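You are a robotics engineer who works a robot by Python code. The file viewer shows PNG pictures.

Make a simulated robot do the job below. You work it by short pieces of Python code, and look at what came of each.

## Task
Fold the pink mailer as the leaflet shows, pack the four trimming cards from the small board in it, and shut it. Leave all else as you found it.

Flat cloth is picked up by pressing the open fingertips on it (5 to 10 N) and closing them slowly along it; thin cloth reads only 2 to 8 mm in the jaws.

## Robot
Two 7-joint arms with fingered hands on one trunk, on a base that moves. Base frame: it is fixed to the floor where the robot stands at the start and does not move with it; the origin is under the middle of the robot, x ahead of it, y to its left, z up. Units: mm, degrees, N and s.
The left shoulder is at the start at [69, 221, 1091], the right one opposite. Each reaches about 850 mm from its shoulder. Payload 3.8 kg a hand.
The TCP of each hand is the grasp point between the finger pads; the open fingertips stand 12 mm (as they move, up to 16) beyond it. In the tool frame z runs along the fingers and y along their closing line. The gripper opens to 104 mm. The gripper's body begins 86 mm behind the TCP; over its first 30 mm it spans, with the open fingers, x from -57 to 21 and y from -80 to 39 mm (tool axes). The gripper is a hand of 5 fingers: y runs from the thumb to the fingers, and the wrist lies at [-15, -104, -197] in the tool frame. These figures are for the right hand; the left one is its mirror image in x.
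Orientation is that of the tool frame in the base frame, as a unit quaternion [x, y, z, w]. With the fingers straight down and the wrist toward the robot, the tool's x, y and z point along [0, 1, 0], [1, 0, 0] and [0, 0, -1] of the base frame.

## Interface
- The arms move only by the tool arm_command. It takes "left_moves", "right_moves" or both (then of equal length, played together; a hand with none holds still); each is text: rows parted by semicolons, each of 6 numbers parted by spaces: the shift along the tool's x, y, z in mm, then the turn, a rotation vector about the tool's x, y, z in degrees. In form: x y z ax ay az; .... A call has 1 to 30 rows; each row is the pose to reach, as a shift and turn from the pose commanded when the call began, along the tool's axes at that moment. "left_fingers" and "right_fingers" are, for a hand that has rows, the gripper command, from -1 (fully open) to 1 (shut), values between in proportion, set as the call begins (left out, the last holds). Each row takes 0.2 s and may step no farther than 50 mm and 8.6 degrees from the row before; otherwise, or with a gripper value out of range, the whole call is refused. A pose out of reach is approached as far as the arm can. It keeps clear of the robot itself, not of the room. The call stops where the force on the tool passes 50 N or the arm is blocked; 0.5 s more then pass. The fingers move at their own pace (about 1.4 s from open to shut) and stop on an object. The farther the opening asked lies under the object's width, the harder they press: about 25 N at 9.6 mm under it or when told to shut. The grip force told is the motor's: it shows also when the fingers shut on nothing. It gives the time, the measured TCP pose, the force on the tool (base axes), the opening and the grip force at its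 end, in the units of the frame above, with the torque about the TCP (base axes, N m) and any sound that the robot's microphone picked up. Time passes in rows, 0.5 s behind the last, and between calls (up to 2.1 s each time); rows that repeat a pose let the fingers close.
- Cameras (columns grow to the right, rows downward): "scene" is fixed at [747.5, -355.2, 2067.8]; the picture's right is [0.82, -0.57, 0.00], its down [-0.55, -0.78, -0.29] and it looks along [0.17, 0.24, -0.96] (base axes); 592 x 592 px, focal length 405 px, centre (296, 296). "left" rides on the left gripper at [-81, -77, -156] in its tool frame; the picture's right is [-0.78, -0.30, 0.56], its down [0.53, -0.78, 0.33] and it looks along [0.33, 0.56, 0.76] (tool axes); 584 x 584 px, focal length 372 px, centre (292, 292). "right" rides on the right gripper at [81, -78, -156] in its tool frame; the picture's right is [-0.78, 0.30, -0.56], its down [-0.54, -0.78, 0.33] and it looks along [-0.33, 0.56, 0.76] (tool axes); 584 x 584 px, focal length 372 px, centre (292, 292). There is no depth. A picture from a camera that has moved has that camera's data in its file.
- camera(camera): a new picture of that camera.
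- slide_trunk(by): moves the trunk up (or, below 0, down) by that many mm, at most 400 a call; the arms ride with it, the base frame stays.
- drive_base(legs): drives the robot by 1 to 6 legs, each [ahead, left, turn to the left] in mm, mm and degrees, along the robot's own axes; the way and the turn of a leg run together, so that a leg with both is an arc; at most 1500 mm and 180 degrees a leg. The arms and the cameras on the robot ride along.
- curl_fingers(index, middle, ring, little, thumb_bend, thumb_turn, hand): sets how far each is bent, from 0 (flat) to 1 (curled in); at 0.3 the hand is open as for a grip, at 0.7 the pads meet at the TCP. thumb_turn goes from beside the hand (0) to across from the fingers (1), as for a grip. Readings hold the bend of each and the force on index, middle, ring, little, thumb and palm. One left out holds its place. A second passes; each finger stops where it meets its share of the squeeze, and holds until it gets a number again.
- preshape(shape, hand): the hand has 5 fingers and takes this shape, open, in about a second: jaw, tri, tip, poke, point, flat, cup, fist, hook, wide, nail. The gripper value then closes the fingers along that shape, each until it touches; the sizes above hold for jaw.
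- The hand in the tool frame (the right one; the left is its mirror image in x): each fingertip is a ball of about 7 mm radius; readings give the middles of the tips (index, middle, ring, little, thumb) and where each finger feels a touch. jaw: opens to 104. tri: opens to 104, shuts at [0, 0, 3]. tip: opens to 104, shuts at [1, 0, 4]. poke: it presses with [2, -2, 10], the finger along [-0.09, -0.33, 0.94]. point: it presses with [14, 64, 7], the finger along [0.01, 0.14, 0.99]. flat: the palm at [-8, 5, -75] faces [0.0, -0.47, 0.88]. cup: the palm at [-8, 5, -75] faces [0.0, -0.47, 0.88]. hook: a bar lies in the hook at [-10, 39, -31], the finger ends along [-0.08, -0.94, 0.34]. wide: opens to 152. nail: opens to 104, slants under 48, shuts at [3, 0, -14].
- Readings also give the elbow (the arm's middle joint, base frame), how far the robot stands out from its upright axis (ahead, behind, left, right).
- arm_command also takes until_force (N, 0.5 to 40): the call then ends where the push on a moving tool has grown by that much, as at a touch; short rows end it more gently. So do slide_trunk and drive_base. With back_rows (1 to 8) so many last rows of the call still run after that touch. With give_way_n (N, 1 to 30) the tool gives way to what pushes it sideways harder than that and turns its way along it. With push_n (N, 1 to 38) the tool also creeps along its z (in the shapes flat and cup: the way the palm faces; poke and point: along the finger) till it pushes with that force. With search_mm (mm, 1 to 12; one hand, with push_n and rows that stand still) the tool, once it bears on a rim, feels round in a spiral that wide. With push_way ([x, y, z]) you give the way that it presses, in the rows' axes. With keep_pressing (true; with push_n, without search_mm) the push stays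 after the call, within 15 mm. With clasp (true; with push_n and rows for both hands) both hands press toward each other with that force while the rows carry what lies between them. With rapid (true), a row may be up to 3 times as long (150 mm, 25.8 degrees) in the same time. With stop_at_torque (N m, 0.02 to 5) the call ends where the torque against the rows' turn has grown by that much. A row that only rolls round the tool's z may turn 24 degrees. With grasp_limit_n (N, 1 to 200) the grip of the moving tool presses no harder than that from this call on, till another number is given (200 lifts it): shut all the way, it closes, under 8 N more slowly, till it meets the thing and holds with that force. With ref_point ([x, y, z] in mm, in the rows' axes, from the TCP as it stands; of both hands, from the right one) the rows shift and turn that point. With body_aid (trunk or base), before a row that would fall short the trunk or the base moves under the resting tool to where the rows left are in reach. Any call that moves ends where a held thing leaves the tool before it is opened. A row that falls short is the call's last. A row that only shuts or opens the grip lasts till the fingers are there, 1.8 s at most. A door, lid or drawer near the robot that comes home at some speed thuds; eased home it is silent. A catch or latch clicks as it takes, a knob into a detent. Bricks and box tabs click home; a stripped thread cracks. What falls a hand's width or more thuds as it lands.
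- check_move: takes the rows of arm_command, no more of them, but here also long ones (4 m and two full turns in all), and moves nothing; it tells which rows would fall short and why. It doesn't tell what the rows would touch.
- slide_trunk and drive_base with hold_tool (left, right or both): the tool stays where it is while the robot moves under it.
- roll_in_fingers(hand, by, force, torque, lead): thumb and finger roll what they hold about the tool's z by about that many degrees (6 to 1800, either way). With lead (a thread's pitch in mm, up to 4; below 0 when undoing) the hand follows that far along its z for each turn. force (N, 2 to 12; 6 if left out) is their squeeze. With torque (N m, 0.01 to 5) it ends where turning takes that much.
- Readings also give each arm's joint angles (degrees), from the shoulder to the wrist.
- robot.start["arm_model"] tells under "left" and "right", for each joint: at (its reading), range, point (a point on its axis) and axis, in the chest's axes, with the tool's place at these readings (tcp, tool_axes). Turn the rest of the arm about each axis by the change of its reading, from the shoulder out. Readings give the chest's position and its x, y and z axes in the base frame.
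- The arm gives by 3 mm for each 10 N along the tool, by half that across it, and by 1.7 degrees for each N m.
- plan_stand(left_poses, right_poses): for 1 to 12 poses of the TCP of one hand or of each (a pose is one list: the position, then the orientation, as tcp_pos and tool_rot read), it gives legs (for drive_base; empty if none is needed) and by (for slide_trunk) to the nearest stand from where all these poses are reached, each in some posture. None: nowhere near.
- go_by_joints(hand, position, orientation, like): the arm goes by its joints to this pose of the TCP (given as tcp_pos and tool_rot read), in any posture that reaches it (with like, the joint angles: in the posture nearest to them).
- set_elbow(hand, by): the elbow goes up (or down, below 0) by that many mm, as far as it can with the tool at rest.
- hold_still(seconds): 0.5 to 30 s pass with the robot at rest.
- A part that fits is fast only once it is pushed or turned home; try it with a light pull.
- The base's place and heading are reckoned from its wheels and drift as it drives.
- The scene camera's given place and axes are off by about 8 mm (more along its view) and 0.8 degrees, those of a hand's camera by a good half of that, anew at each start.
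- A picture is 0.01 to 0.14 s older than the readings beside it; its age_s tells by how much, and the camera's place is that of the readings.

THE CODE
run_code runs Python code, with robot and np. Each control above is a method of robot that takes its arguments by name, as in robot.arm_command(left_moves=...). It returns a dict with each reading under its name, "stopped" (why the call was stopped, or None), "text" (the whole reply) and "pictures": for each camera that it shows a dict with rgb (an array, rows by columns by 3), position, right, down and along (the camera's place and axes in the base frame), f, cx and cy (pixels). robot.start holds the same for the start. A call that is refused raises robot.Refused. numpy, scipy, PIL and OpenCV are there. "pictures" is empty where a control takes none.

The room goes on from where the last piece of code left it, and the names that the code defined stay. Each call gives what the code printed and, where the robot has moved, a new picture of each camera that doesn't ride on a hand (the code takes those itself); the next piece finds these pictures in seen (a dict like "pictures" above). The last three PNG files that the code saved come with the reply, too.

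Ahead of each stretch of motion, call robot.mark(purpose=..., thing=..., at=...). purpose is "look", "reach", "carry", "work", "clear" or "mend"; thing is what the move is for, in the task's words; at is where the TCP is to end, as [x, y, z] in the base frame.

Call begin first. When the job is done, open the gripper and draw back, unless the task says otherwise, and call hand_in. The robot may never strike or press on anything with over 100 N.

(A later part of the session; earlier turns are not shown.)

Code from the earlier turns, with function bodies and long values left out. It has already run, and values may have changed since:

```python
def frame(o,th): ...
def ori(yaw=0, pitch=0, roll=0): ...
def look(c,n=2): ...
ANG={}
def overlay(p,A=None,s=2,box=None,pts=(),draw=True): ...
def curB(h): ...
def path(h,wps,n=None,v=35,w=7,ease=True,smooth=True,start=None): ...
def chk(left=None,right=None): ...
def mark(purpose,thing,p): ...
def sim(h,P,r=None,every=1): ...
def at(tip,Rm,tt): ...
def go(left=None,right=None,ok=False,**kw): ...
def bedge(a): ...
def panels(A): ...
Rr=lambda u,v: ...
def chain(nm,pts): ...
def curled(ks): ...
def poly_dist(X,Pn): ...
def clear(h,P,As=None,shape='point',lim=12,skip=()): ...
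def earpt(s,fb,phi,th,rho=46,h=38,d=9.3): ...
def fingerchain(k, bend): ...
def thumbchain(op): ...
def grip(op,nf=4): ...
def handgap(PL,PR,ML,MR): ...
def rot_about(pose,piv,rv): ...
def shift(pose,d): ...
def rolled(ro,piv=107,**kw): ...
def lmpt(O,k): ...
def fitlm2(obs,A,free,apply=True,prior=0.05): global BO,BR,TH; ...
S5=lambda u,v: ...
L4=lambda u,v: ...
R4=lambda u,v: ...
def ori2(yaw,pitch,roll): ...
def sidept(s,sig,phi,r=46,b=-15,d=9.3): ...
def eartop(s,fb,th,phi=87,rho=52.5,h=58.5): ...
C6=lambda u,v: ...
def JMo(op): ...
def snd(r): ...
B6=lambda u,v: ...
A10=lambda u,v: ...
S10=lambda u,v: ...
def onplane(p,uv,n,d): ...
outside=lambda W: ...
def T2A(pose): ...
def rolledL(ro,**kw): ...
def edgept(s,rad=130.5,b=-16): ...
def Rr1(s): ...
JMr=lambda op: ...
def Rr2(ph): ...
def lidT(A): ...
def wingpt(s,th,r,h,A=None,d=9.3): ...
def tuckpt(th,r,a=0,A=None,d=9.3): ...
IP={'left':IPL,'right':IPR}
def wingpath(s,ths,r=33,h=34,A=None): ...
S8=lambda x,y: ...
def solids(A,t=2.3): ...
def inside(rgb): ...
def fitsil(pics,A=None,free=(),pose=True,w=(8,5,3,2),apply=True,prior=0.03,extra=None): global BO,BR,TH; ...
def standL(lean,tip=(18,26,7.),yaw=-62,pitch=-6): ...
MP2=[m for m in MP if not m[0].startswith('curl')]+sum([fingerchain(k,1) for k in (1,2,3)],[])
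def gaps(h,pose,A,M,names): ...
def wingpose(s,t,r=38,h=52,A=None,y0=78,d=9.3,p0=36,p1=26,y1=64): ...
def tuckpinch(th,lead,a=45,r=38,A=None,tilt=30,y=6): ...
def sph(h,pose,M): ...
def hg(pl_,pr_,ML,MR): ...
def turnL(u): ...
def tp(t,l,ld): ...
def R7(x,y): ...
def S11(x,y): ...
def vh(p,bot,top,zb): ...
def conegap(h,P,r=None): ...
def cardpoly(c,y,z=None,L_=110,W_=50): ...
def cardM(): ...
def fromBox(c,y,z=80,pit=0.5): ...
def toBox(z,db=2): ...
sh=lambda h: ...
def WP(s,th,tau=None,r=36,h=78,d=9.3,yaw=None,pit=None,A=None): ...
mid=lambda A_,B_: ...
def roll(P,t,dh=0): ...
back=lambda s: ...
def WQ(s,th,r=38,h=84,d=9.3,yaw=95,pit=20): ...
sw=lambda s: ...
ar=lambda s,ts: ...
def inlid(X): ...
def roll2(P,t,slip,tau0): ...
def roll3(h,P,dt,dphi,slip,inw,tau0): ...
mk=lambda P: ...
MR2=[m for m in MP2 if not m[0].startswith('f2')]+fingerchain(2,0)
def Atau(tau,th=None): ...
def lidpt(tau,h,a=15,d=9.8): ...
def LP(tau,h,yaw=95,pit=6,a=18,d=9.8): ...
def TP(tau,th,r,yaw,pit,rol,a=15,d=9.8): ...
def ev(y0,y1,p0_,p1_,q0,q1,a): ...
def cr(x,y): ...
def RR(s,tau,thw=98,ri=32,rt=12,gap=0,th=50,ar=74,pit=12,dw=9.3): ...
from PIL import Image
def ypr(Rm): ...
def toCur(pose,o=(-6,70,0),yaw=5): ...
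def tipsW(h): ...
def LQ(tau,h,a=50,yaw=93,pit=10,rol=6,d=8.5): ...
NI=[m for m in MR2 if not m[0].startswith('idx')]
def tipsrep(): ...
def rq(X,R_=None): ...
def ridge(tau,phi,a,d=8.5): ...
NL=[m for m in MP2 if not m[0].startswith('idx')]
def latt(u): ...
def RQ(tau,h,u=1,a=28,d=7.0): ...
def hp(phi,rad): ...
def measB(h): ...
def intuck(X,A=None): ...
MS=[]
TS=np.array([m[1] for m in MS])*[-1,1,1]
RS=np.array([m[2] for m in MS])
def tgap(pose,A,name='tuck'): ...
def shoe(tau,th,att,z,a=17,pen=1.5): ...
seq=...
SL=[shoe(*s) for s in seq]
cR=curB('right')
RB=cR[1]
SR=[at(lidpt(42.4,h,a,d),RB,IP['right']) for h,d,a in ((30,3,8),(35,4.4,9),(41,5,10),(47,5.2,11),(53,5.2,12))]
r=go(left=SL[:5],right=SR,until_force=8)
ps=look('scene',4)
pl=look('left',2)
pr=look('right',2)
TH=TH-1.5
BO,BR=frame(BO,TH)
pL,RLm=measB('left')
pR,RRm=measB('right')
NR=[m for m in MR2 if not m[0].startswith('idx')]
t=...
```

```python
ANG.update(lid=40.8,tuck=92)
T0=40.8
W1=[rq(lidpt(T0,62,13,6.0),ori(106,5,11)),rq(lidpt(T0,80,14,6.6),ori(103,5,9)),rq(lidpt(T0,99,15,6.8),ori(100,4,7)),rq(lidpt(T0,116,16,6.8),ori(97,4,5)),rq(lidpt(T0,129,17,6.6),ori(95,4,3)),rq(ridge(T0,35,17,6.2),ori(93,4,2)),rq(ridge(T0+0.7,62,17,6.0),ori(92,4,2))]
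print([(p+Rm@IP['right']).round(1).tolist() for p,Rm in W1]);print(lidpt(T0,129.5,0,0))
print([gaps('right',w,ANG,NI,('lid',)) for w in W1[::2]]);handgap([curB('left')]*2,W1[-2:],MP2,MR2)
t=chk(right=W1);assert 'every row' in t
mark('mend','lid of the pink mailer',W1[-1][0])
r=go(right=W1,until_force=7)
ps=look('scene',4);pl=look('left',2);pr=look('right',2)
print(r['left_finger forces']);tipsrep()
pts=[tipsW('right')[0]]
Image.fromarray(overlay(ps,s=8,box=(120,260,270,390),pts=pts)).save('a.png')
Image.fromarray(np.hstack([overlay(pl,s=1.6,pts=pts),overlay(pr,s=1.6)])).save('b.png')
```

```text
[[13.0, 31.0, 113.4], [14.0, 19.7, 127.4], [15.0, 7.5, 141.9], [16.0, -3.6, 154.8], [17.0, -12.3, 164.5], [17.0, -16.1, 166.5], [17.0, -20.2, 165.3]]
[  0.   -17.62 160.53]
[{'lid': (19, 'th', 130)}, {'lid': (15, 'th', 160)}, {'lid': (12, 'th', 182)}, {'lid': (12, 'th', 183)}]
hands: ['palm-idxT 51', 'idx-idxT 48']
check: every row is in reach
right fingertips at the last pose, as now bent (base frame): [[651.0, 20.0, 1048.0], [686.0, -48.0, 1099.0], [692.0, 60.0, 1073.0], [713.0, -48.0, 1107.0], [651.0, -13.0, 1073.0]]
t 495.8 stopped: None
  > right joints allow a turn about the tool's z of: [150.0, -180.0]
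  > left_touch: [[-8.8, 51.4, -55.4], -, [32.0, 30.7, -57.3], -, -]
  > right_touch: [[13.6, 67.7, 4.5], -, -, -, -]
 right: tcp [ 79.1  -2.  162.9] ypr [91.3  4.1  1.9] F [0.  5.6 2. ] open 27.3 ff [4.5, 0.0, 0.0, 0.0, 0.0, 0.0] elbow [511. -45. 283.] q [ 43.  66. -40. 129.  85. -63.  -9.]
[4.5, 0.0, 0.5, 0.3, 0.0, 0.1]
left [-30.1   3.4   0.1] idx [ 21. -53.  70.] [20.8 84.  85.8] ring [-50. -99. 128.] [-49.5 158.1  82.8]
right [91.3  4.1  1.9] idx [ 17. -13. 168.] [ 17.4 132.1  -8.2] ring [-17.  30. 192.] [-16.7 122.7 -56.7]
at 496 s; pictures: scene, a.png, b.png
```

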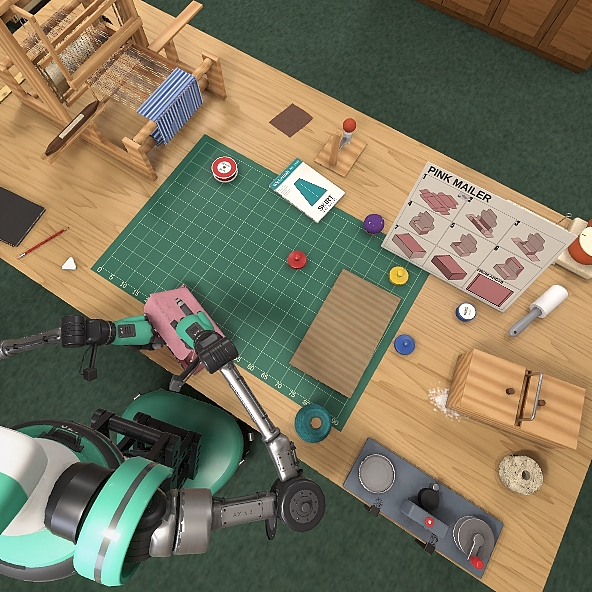

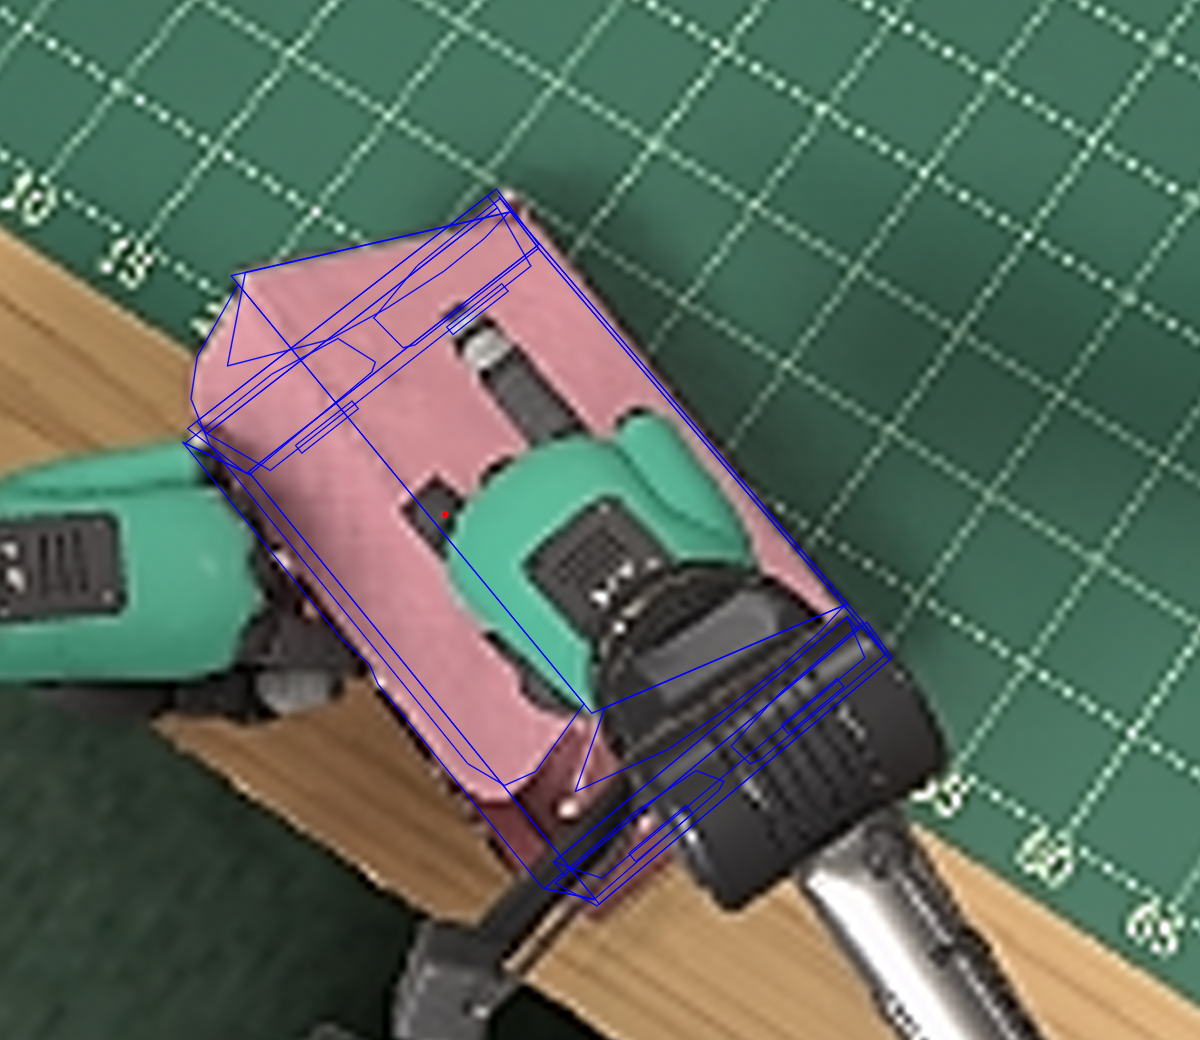

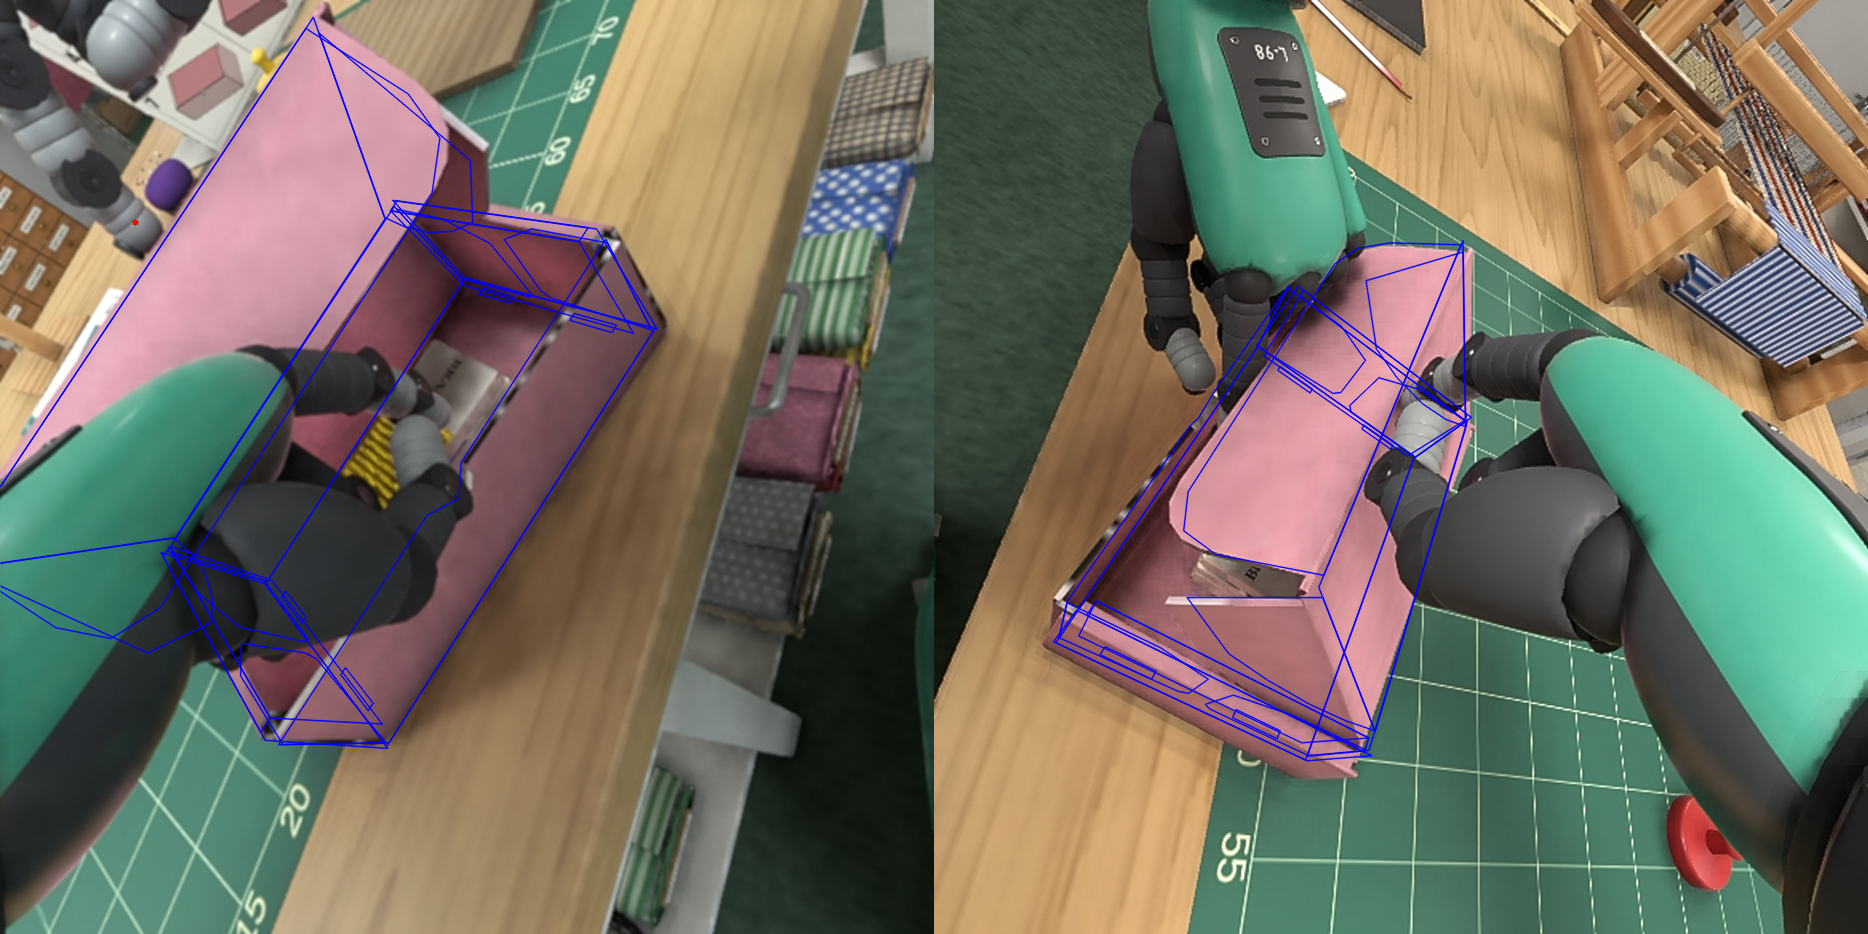

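```python
ANG.update(lid=42,tuck=88)
print(fitsil([ps,pl,pr],ANG,free=('lid','tuck','tilt'),pose=True,w=(4,3,2)));print({k:round(ANG[k],1) for k in ('tuck','lid','tilt','back')},BO,TH)
tipsrep()
pR,RRm=measB('right');print('right touch',inlid(pR+RRm@np.array([13.6,67.7,4.5])),(pR+RRm@np.array([13.6,67.7,4.5])).round(1),r['right_fingertips'][0],lidpt(ANG['lid'],129.5,0,0))
pts=[tipsW('right')[0]]
Image.fromarray(np.hstack([overlay(pl,s=1.6,pts=pts),overlay(pr,s=1.6)])).save('b.png')
```

```text
sil [ 3.6 -0.6 -2.1] {'lid': 41.4, 'tuck': 93.3, 'tilt': 0.3} n [201, 157, 72] med 0.62
[ 3.6  -0.56 -2.07 41.36 93.28  0.31]
{'tuck': 93.3, 'lid': 41.4, 'tilt': 0.3, 'back': 90} [666.57  35.1  882.4 ] 4.220935763960385
left [-28.    3.4   0.1] idx [ 19. -52.  70.] [19.1 84.  84.1] ring [ -50. -100.  128.] [-49.5 159.7  82.2]
right [93.4  4.1  1.9] idx [ 14. -12. 168.] [ 14.3 131.3 -10.2] ring [-21.  30. 192.] [-21.4 122.3 -57.7]
right touch [  8.6 131.2  -4.3] [  8.6 -16.5 163.8] [9.7, 62.1, -0.1] [  0.   -18.57 159.7 ]
at 496 s; pictures: b.png
```

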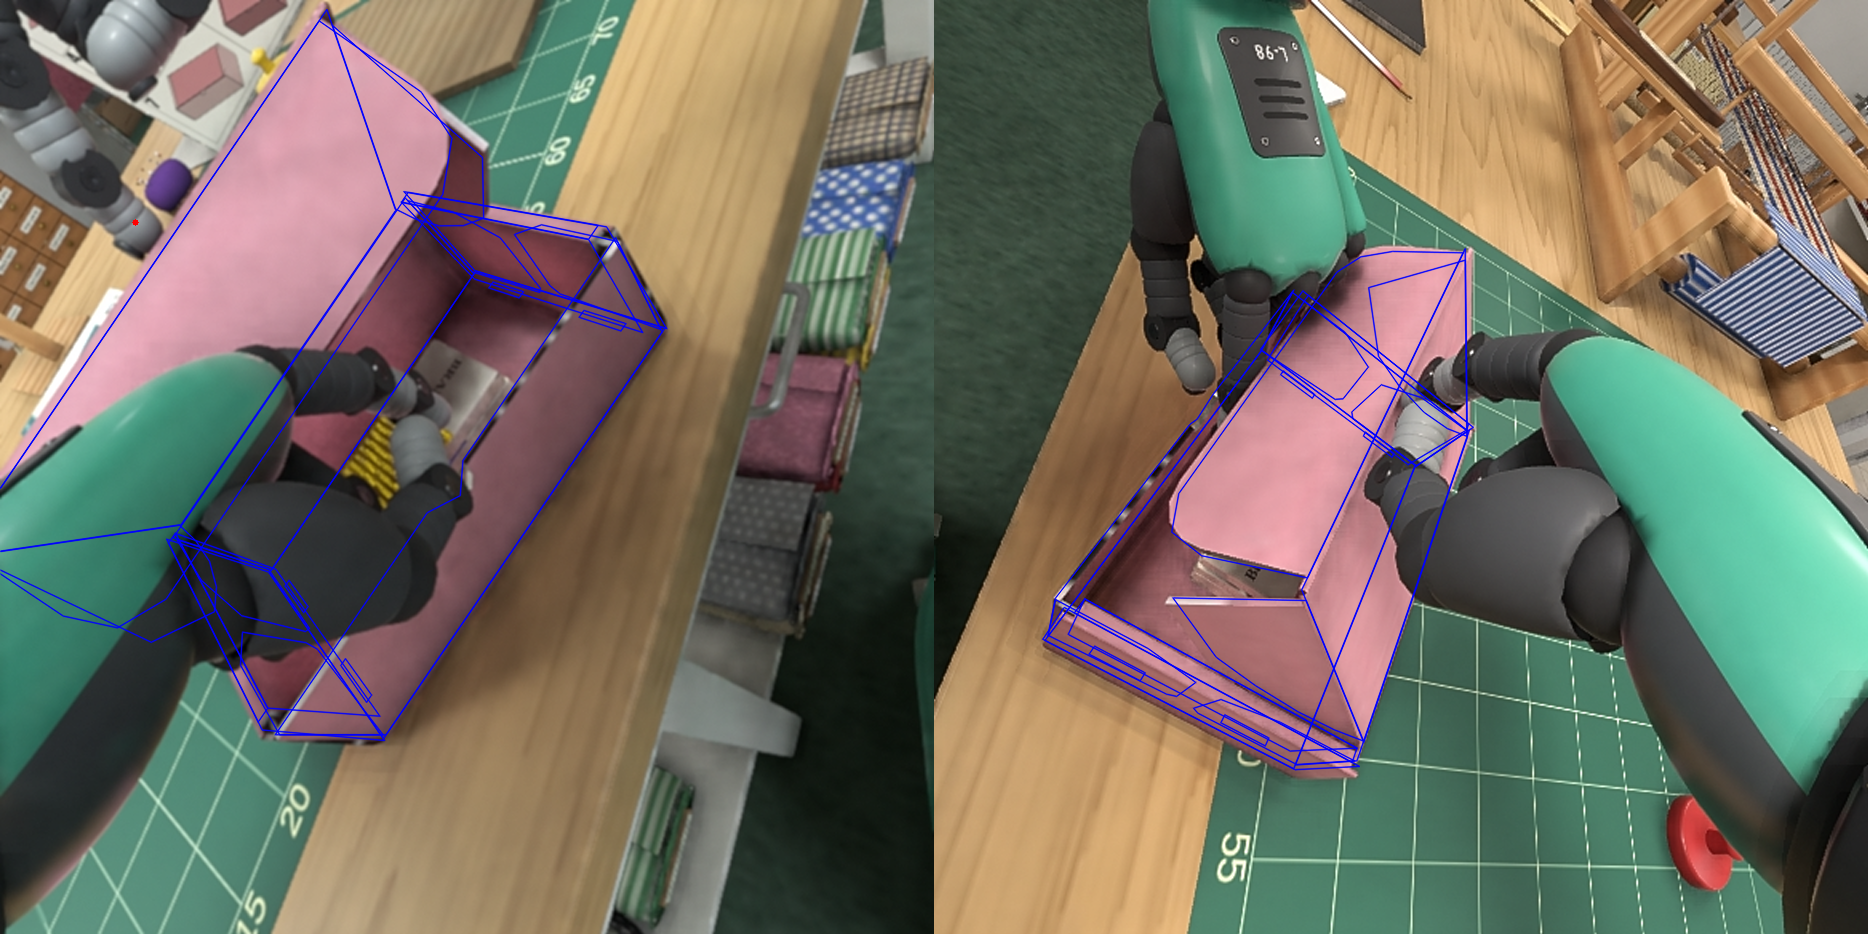

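```python
ANG.update(tilt=0)
cR=curB('right');print((cR[0]+cR[1]@IP['right']).round(1),ypr(cR[1]))
a0=float((cR[0]+cR[1]@IP['right'])[0])
hov=TP(54,40,38,-56,15,17,a=15,d=12);print((hov[0]+hov[1]@IP['left']).round())
PL=[at(x,ori(*o),IP['left']) for x,o in (((19,-59,74),(-28,3,0)),((19,-74,82),(-29,4,1)),((18,-94,95),(-32,6,3)),((17,-112,114),(-37,8,6)),((16,-118,138),(-43,10,9)),((15,-108,156),(-49,12,12)),((15,-91,158),(-53,14,15)))]+[hov]
taus=[43,44,44.5,45,47,50,52.5,54]
def top(t,db): return lidpt(t,129.5,a0,0)+[0,db,7.6]
PR=[cR,cR,cR,rq(top(45,1.5),cR[1]),rq(top(47,0.5),cR[1]),rq(top(50,-0.5),cR[1]),rq(top(52.5,-1.5),cR[1]),rq(top(54,-2),cR[1])]
print([(p+Rm@IP['right']).round(1).tolist() for p,Rm in PR[2:]])
for q,t,th in zip(PL,taus,(80,65,55,52,52,52,52,52)):
    print(t,[(round(tgap(q,Atau(t,x))[0]),tgap(q,Atau(t,x))[1]) for x in (th-8,th,th+10)],round(tgap(q,ANG,'front')[0]))
handgap(PL[-3:],PR[-3:],MP2,MR2)
t=chk(left=PL,right=PR);assert 'every row' in t
mark('mend','tuck flap of the pink mailer',hov[0])
r=go(left=PL,right=PR)
ps=look('scene',4);pl=look('left',2);pr=look('right',2)
ANG.update(lid=54,tuck=52);tipsrep()
pts=[tipsW('right')[0],tipsW('left')[0]]
Image.fromarray(overlay(ps,s=8,box=(120,260,270,390),pts=pts)).save('a.png')
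Image.fromarray(np.hstack([overlay(pl,s=1.6,pts=pts),overlay(pr,s=1.6,pts=pts)])).save('b.png')
```

```text
[ 14.1 -19.2 165.3] [94.1  4.   2. ]
[ 15. -77. 148.]
[[14.1, -19.2, 165.3], [14.1, -23.1, 161.7], [14.1, -27.2, 158.4], [14.1, -32.7, 153.3], [14.1, -37.2, 148.9], [14.1, -39.8, 146.2]]
43 [(-10, 'f3'), (-6, 'idx'), (-8, 'idx')] 11
44 [(-7, 'f3'), (-1, 'f3'), (-2, 'idx')] 13
44.5 [(11, 'f3'), (14, 'idx'), (13, 'idx')] 30
45 [(28, 'idx'), (27, 'idx'), (26, 'idx')] 56
47 [(27, 'idx'), (25, 'nail'), (26, 'nail')] 80
50 [(13, 'nail'), (20, 'nail'), (30, 'nail')] 93
52.5 [(15, 'idxT'), (22, 'idxT'), (30, 'nail')] 90
54 [(7, 'idxT'), (12, 'idxT'), (17, 'nail')] 79
hands: ['idxT-idxT 60', 'idxT-idx 39', 'idxT-idxT 23']
check: left hand would fall short: row 5 (row 5: joint 4 at its end (1 is at the shoulder); short by 23.0 mm and 7.0 degrees; another posture of the arm reaches the last pose; with body_aid the robot looks for a place from which the rows are in reach)
left fingertips at the last pose, as now bent (base frame): [[591.0, 14.0, 1030.0], [545.0, 83.0, 1071.0], [551.0, 95.0, 1080.0], [558.0, 103.0, 1087.0], [559.0, 35.0, 1045.0]]
right fingertips at the last pose, as now bent (base frame): [[633.0, 19.0, 1029.0], [665.0, -50.0, 1080.0], [671.0, 58.0, 1053.0], [693.0, -49.0, 1088.0], [631.0, -14.0, 1054.0]]
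Traceback (most recent call last):
  File "code307", line 13, in <module>
    t=chk(left=PL,right=PR);assert 'every row' in t
                                   ^^^^^^^^^^^^^^^^
AssertionError
at 496 s; pictures: scene
```

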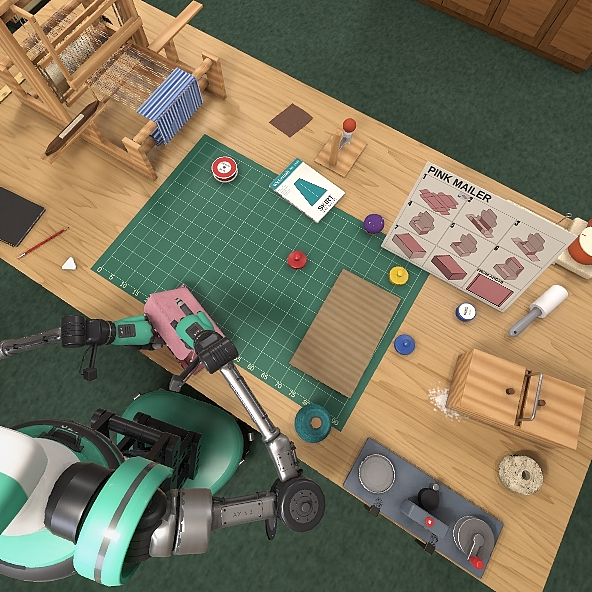

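```python
PL=[at(x,ori(*o),IP['left']) for x,o in (((19,-61,72),(-28,3,0)),((18,-78,79),(-30,4,1)),((16,-95,92),(-36,6,2)),((14,-105,112),(-43,8,4)),((14,-107,136),(-50,10,6)),((14,-101,156),(-55,12,10)),((15,-88,158),(-57,14,14)))]+[hov]
for q,t,th in zip(PL,taus,(80,65,55,52,52,52,52,52)):
    print(t,[(round(tgap(q,Atau(t,x))[0]),tgap(q,Atau(t,x))[1]) for x in (th-8,th,th+10)],round(tgap(q,ANG,'front')[0]))
t=chk(left=PL,right=PR);assert 'every row' in t
mark('mend','tuck flap of the pink mailer',hov[0])
r=go(left=PL,right=PR)
ps=look('scene',4);pl=look('left',2);pr=look('right',2)
ANG.update(lid=54,tuck=52);tipsrep()
pts=[tipsW('right')[0],tipsW('left')[0]]
Image.fromarray(overlay(ps,s=8,box=(120,260,270,390),pts=pts)).save('a.png')
Image.fromarray(np.hstack([overlay(pl,s=1.6,pts=pts),overlay(pr,s=1.6,pts=pts)])).save('b.png')
```

```text
43 [(-11, 'f3'), (-4, 'idx'), (-5, 'idx')] 8
44 [(-4, 'f3'), (-1, 'f3'), (3, 'idx')] 10
44.5 [(6, 'f3'), (9, 'f3'), (15, 'idx')] 28
45 [(15, 'f3'), (16, 'f3'), (19, 'idx')] 50
47 [(15, 'idx'), (15, 'idxT'), (15, 'nail')] 73
50 [(9, 'nail'), (17, 'nail'), (27, 'nail')] 91
52.5 [(15, 'idxT'), (22, 'idxT'), (29, 'nail')] 90
54 [(7, 'idxT'), (12, 'idxT'), (17, 'nail')] 79
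check: every row is in reach
left fingertips at the last pose, as now bent (base frame): [[591.0, 14.0, 1030.0], [545.0, 83.0, 1071.0], [551.0, 95.0, 1080.0], [558.0, 103.0, 1087.0], [559.0, 35.0, 1045.0]]
right fingertips at the last pose, as now bent (base frame): [[633.0, 19.0, 1029.0], [665.0, -50.0, 1080.0], [671.0, 58.0, 1053.0], [693.0, -49.0, 1088.0], [631.0, -14.0, 1054.0]]
t 497.9 stopped: None
  > left joints allow a turn about the tool's z of: [200.0, -30.0]
  > right joints allow a turn about the tool's z of: [40.0, -190.0]
  > right_touch: [[12.4, 61.7, 5.0], -, -, -, -]
 left: tcp [ -43.  -100.7  135.4] ypr [-56.4  14.8  17. ] F [ 0.3 -0.9 -0.1] open 0.0 ff [0.1, 0.0, 0.0, 0.0, 0.0, 0.0] elbow [-270. -509.  200.] q [ 27.  51. -37. 134.  70. -56. -33.]
 right: tcp [ 74.9 -19.7 142.3] ypr [94.   4.   1.9] F [ 0.7 -0.2  1.8] open 26.8 ff [1.2, 0.0, 0.0, 0.1, 0.0, 0.0] elbow [515. -31. 280.] q [ 40.  67. -42. 132.  81. -60.  -7.]
left [-56.4  14.8  17. ] idx [ 15. -78. 148.] [ 15.4 167.9  16.1] ring [ -66. -110.  197.] [-66.3 222.8  -4.9]
right [94.   4.   1.9] idx [ 13. -38. 147.] [ 13.5 134.9  -6.7] ring [-22.   8. 172.] [-22.3 112.2 -53.4]
at 498 s; pictures: scene, a.png, b.png
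```

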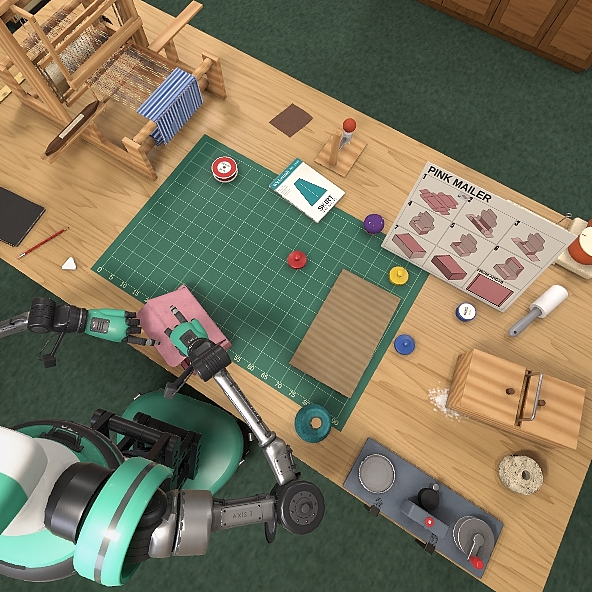

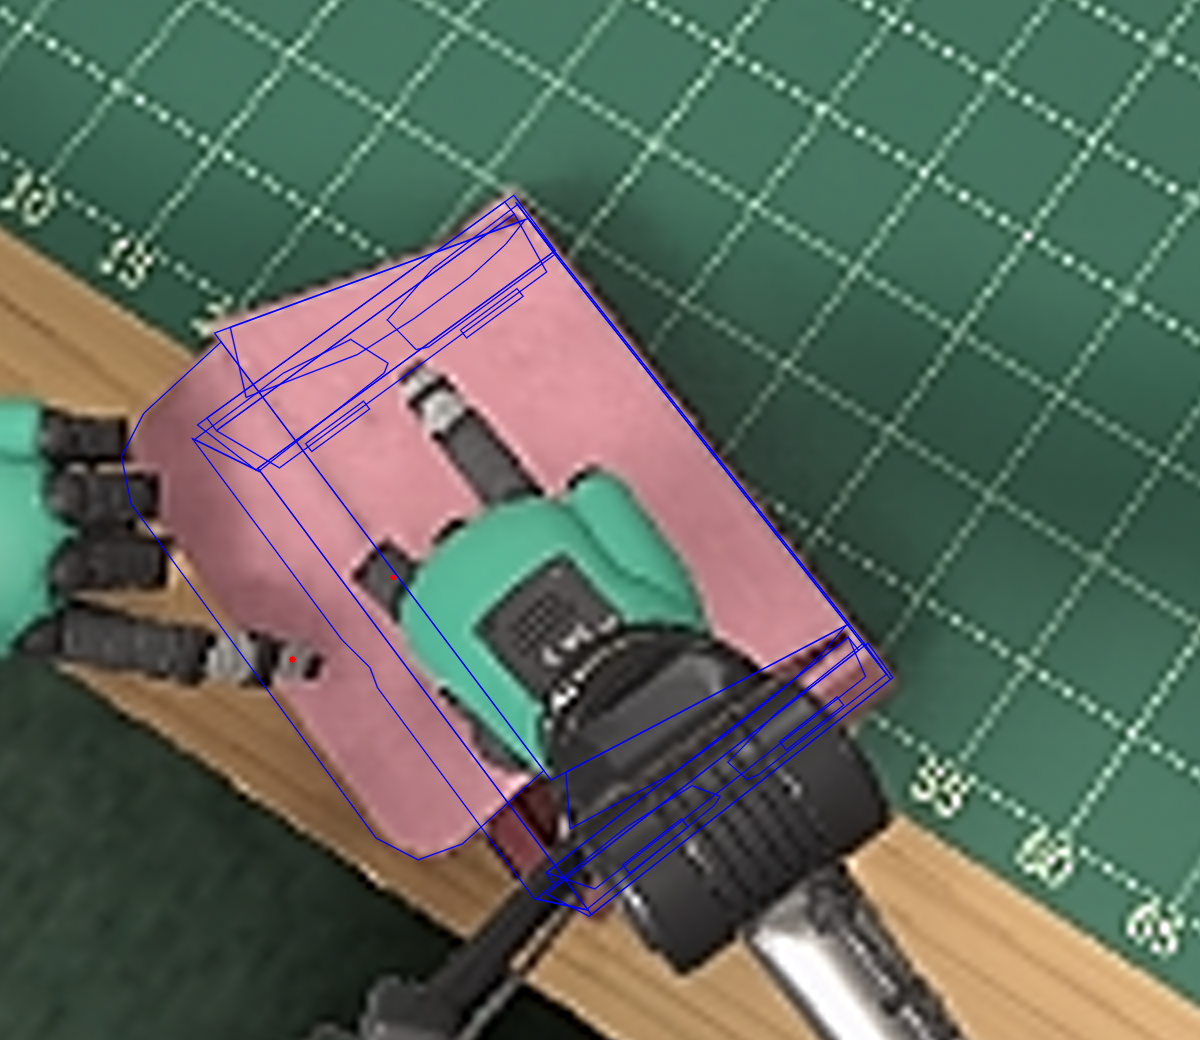

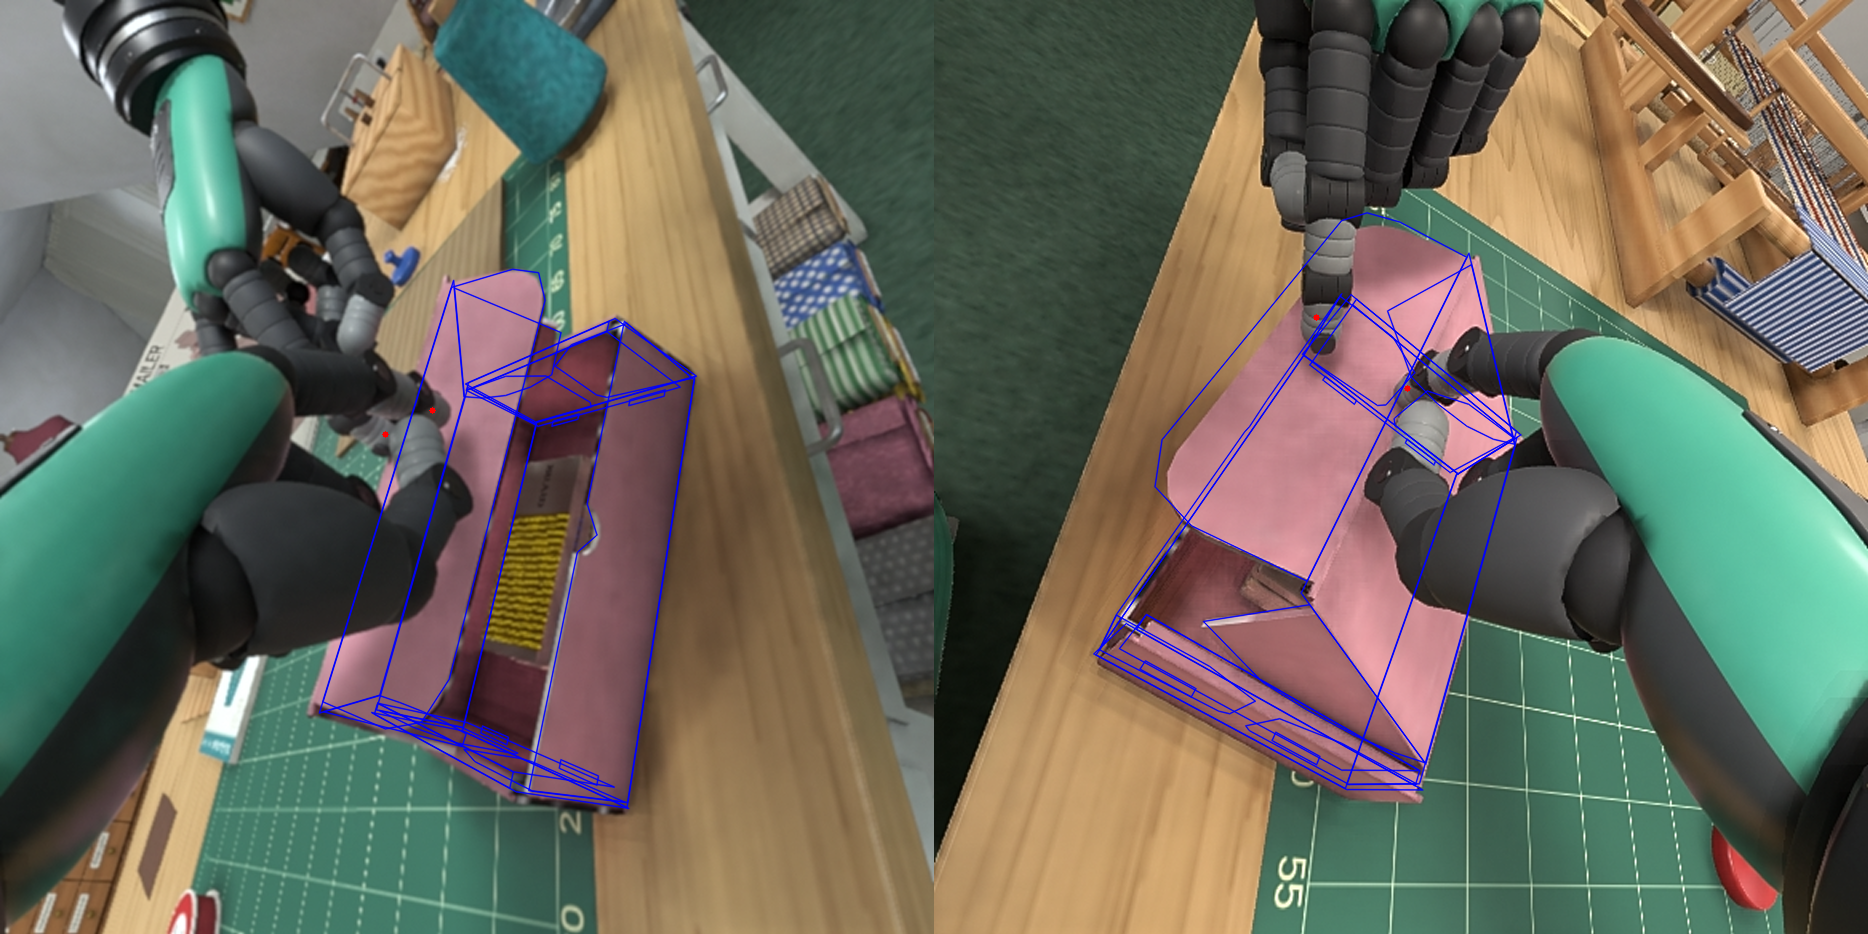

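```python
ANG.update(lid=53.5,tuck=59)
print(fitsil([ps,pl,pr],ANG,free=('lid',),pose=True,w=(4,3,2)));print({k:round(ANG[k],1) for k in ('tuck','lid')},BO,TH);tipsrep()
Ls=[TP(54,50,37,-56,19,21,a=15,d=8),TP(54,59,37,-56,23,25,a=15,d=7.5),TP(54.5,66,37,-56,26,28,a=15,d=7),TP(56,71,37,-56,28,30,a=15,d=6.5),TP(57.5,72,37,-56,29,31,a=15,d=6.3)]
for q,(t,th) in zip(Ls[1:],((54,59),(54.5,66),(56,71),(57.5,72))):
    A=Atau(t,th);n=tuckpt(th,30,0,A,0)-tuckpt(th,30,0,A,1);print((q[0]+q[1]@IP['left']).round(1),(q[1].T@n).round(2),gaps('left',q,A,NL,('tuck',)))
handgap(Ls,[curB('right')]*5,MP2,MR2)
t=chk(left=Ls);assert 'every row' in t
mark('work','tuck flap of the pink mailer',Ls[-1][0])
r=go(left=Ls,until_force=6)
ps=look('scene',3);pl=look('left',2);pr=look('right',2)
ANG.update(lid=57,tuck=70);print(r['right_finger forces']);tipsrep()
pts=[tipsW('right')[0],tipsW('left')[0]]
Image.fromarray(overlay(ps,s=8,box=(120,260,270,390),pts=pts)).save('a.png')
Image.fromarray(np.hstack([overlay(pl,s=1.6,pts=pts),overlay(pr,s=1.6,pts=pts)])).save('b.png')
```

```text
sil [-0.3  0.4 -0.2] {'lid': 53.3} n [287, 178, 59] med 0.74
[-0.35  0.37 -0.25 53.31]
{'tuck': 59, 'lid': 53.3} [666.92  35.47 882.4 ] 3.972983969930111
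left [-56.2  14.8  17. ] idx [ 16. -79. 148.] [ 16.1 167.9  18.2] ring [ -65. -111.  197.] [-65.5 223.4  -1.9]
right [94.2  4.   1.9] idx [ 14. -39. 147.] [ 14.  135.2  -4.9] ring [-22.   7. 172.] [-22.  113.3 -51.8]
[ 15.  -74.8 131.1] [-0.1  -0.16  0.98] {'tuck': (18, 'th', 130)}
[ 15.  -73.9 125. ] [-0.05 -0.12  0.99] {'tuck': (19, 'th', 121)}
[ 15.  -73.8 117.8] [ 0.   -0.08  1.  ] {'tuck': (21, 'th', 111)}
[ 15.  -74.8 113.4] [ 0.02 -0.06  1.  ] {'tuck': (21, 'th', 106)}
hands: ['idxT-idxT 22', 'idxT-idxT 24', 'idxT-idxT 26', 'idxT-idxT 30', 'idxT-idxT 34']
check: every row is in reach
left fingertips at the last pose, as now bent (base frame): [[593.0, 14.0, 996.0], [531.0, 80.0, 1015.0], [534.0, 92.0, 1024.0], [537.0, 102.0, 1033.0], [556.0, 34.0, 998.0]]
t 500.2 stopped: None
  > left joints allow a turn about the tool's z of: [260.0, -60.0]
  > left_touch: [[-14.1, 63.1, 5.9], -, -, -, -]
 left: tcp [-39.  -96.8  89.3] ypr [-56.4  29.1  30.9] F [-0.2 -0.3  1.5] open 0.0 ff [1.7, 0.0, 0.0, 0.0, 0.0, 0.0] elbow [-249. -579.  198.] q [  6.  57. -37. 134.  65. -22. -50.]
[0.0, 0.1, 0.1, 0.0, 0.0, 0.1]
left [-56.4  29.1  30.9] idx [ 16. -75. 114.] [ 15.8 147.4  34.4] ring [ -65. -128.  143.] [-65.2 207.   38.9]
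right [94.3  3.8  1.8] idx [ 14. -39. 147.] [ 14.  134.5 -12.9] ring [-22.   7. 171.] [-22.2 109.7 -58.2]
at 500 s; pictures: scene, a.png, b.png
```

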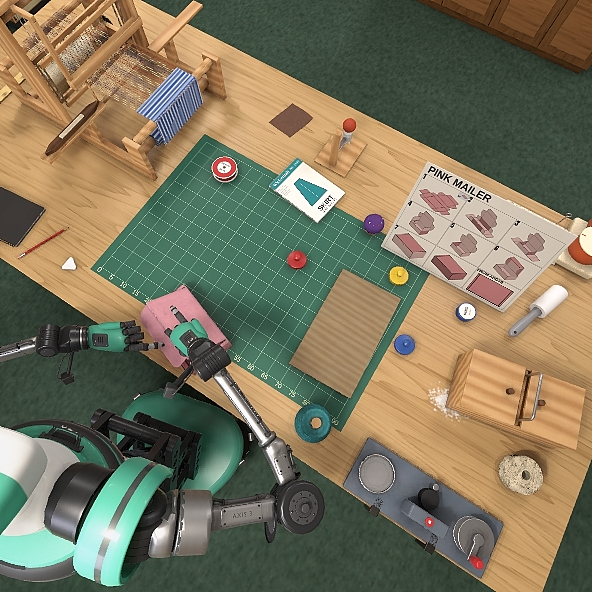

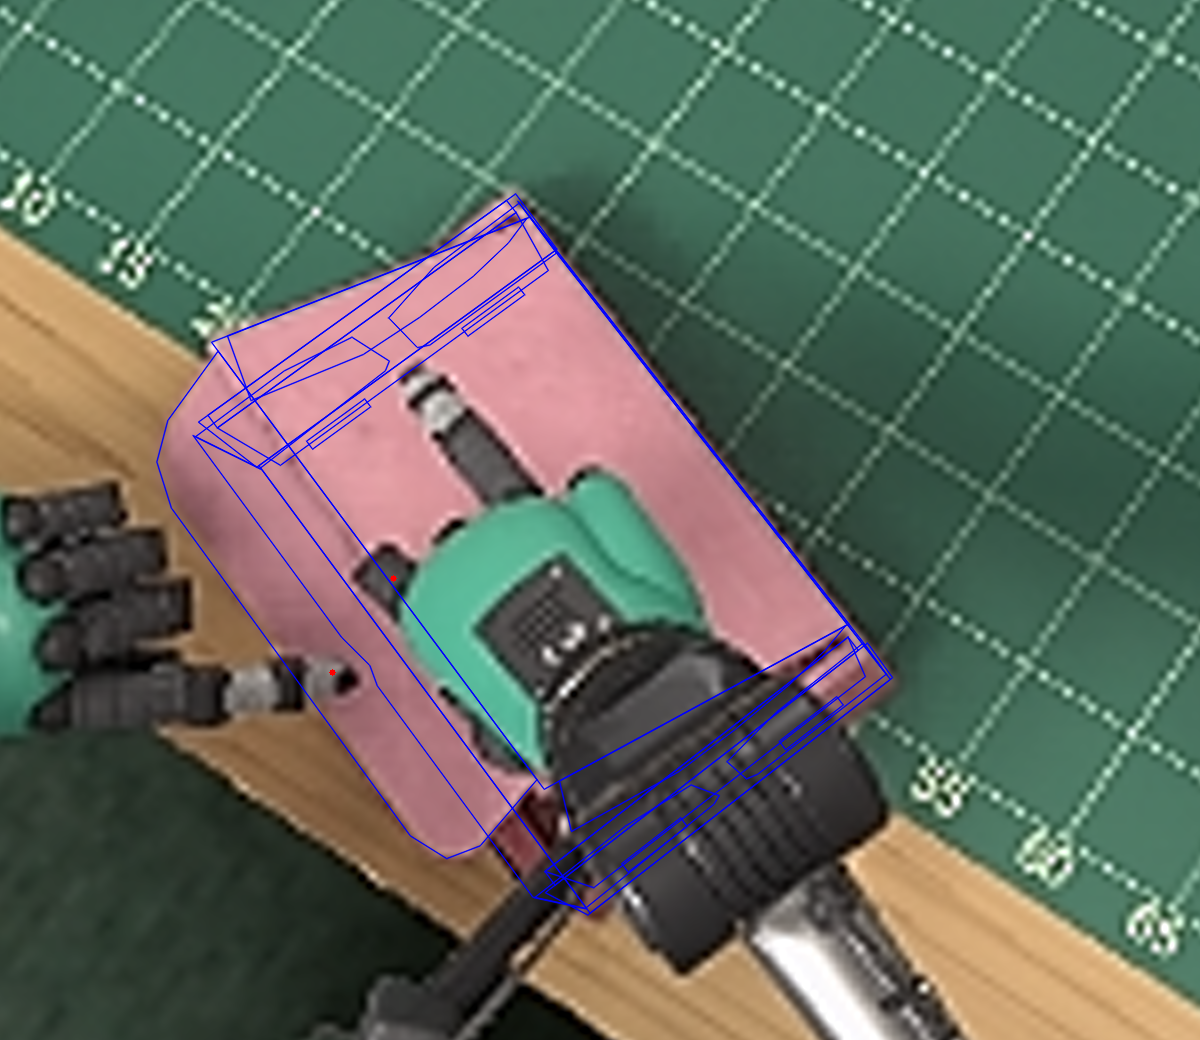

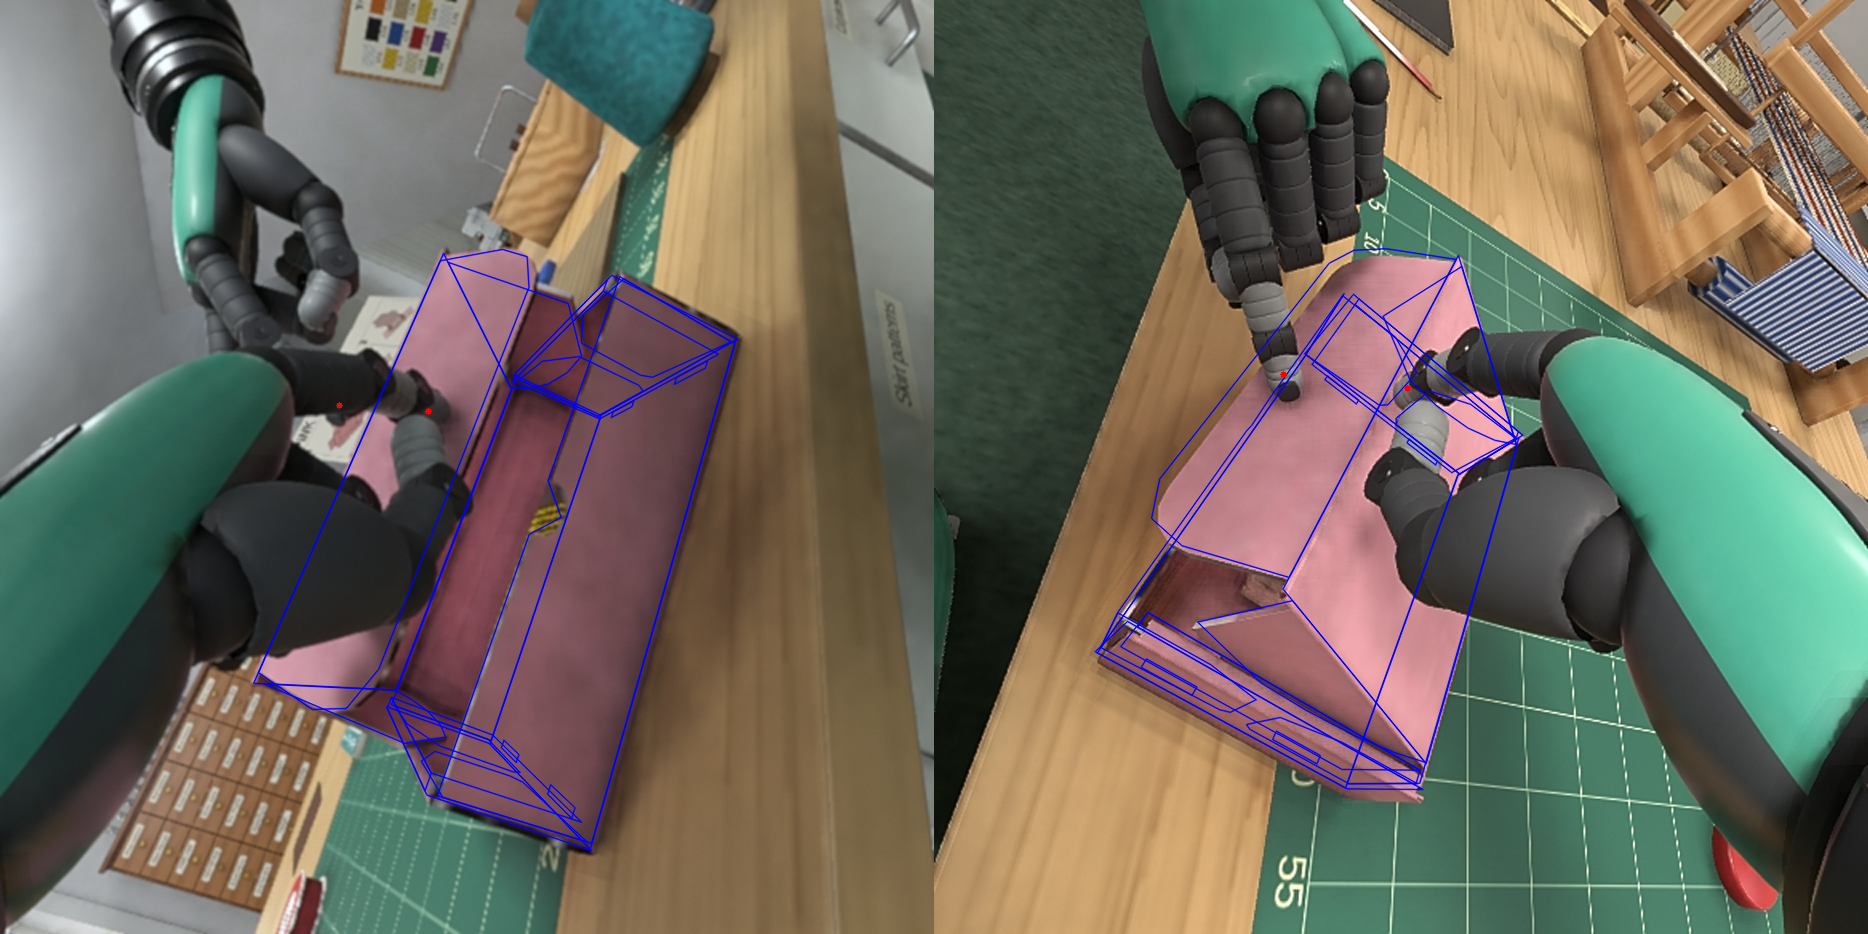

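```python
ANG.update(lid=57,tuck=71)
RC=ori(42,-22,8)
IR=[m for m in MR2 if m[0].startswith('idx')]
for b in (75,77,79): 
    q=at((15,b,54),RC,IP['right']);print(b,gaps('right',q,ANG,IR,('lid','back')),gaps('right',q,ANG,NR,('lid','back','tR')))
W=[at((18,5,146),ori(78,-4,4),IP['right']),at((17,58,118),ori(58,-14,6),IP['right']),at((15,84,78),ori(46,-20,8),IP['right']),at((15,83,60),RC,IP['right']),at((15,77,55),RC,IP['right'])]
P=path('right',W,v=28,w=7.5);print(len(P))
clear('right',P,ANG,MR2,lim=9);conegap('right',P);sim('right',P,every=3);handgap([curB('left')]*4,P[::3][:4],MP2,MR2)
t=chk(right=P);assert 'every row' in t
mark('reach','back wall and lid of the pink mailer',W[-1][0])
r=go(right=P)
ps=look('scene',2);pl=look('left',2);pr=look('right',2)
print(r['left_finger forces']);tipsrep()
Image.fromarray(overlay(ps,s=8,box=(120,250,280,390))).save('a.png')
Image.fromarray(np.hstack([overlay(pl,s=1.6),overlay(pr,s=1.6)])).save('b.png')
```

```text
75 {'lid': (5, 'idx', 63), 'back': (3, 'idxT', 54)} {'lid': (3, 'th', 96), 'back': (21, 'thT', 91), 'tR': (44, 'f1', 103)}
77 {'lid': (7, 'idx', 63), 'back': (5, 'idxT', 54)} {'lid': (4, 'th', 96), 'back': (21, 'thT', 91), 'tR': (44, 'f1', 103)}
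79 {'lid': (9, 'idx', 63), 'back': (7, 'idxT', 54)} {'lid': (5, 'th', 96), 'back': (21, 'thT', 91), 'tR': (44, 'f1', 103)}
10
1 [ 78. -13. 146.] low idxT 143 []
2 [ 81.  -5. 148.] low idxT 143 []
3 [ 82.   4. 149.] low idxT 141 []
4 [ 81.  14. 148.] low idxT 137 []
5 [ 80.  24. 143.] low idxT 129 []
6 [ 77.  34. 135.] low idxT 117 []
7 [ 74.  43. 125.] low idxT 104 []
8 [ 70.  51. 110.] low idxT 86 []
9 [66. 52. 92.] low idxT 66 []
10 [65. 43. 77.] low idxT 49 ['back:idxT 5', 'lid:th 5']
cone gap [135, 132, 125, 117, 107, 97, 90, 83, 78, 76]
1 [ 78. -13. 146.] 0.0 [ 41.  66. -42. 132.  79. -63.  -1.] elbow [511. -28. 280.] d 307
4 [ 81.  14. 148.] 0.0 [ 47.  61. -44. 129.  72. -75.  17.] elbow [487. -14. 274.] d 324
7 [ 74.  43. 125.] 0.0 [ 51.  54. -49. 119.  65. -85.  34.] elbow [451.  -2. 260.] d 365
10 [65. 43. 77.] 0.0 [ 49.  49. -52. 113.  60. -86.  46.] elbow [432.  -5. 240.] d 391
hands: ['idxT-idxT 45', 'idxT-idxT 84', 'idxT-th 105', 'idxT-th 94']
check: every row is in reach
right fingertips at the last pose, as now bent (base frame): [[746.0, 26.0, 937.0], [737.0, -28.0, 1013.0], [808.0, 19.0, 941.0], [757.0, -48.0, 1019.0], [732.0, 13.0, 975.0]]
t 502.6 stopped: None
  > right joints allow a turn about the tool's z of: [150.0, -180.0]
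  > left_touch: [[-12.7, 62.0, 6.5], -, -, -, -]
 right: tcp [65.2 44.1 76.9] ypr [ 42.  -22.2   7.8] F [-0.7 -0.1 -0.3] open 26.7 ff [0.0, 0.0, 0.1, 0.0, 0.1, 0.0] elbow [429.  -5. 239.] q [ 48.  48. -52. 113.  60. -87.  46.]
[1.0, 0.0, 0.1, 0.1, 0.0, 0.0]
left [-56.4  29.1  30.9] idx [ 15. -75. 114.] [ 15.2 147.3  34.6] ring [ -66. -128.  143.] [-65.7 207.   38.8]
right [ 42.  -22.2   7.8] idx [15. 78. 55.] [ 15.4 -13.6   0.1] ring [ 27. 140.  58.] [ 27.1 -63.9 -36. ]
at 503 s; pictures: scene, a.png, b.png
```

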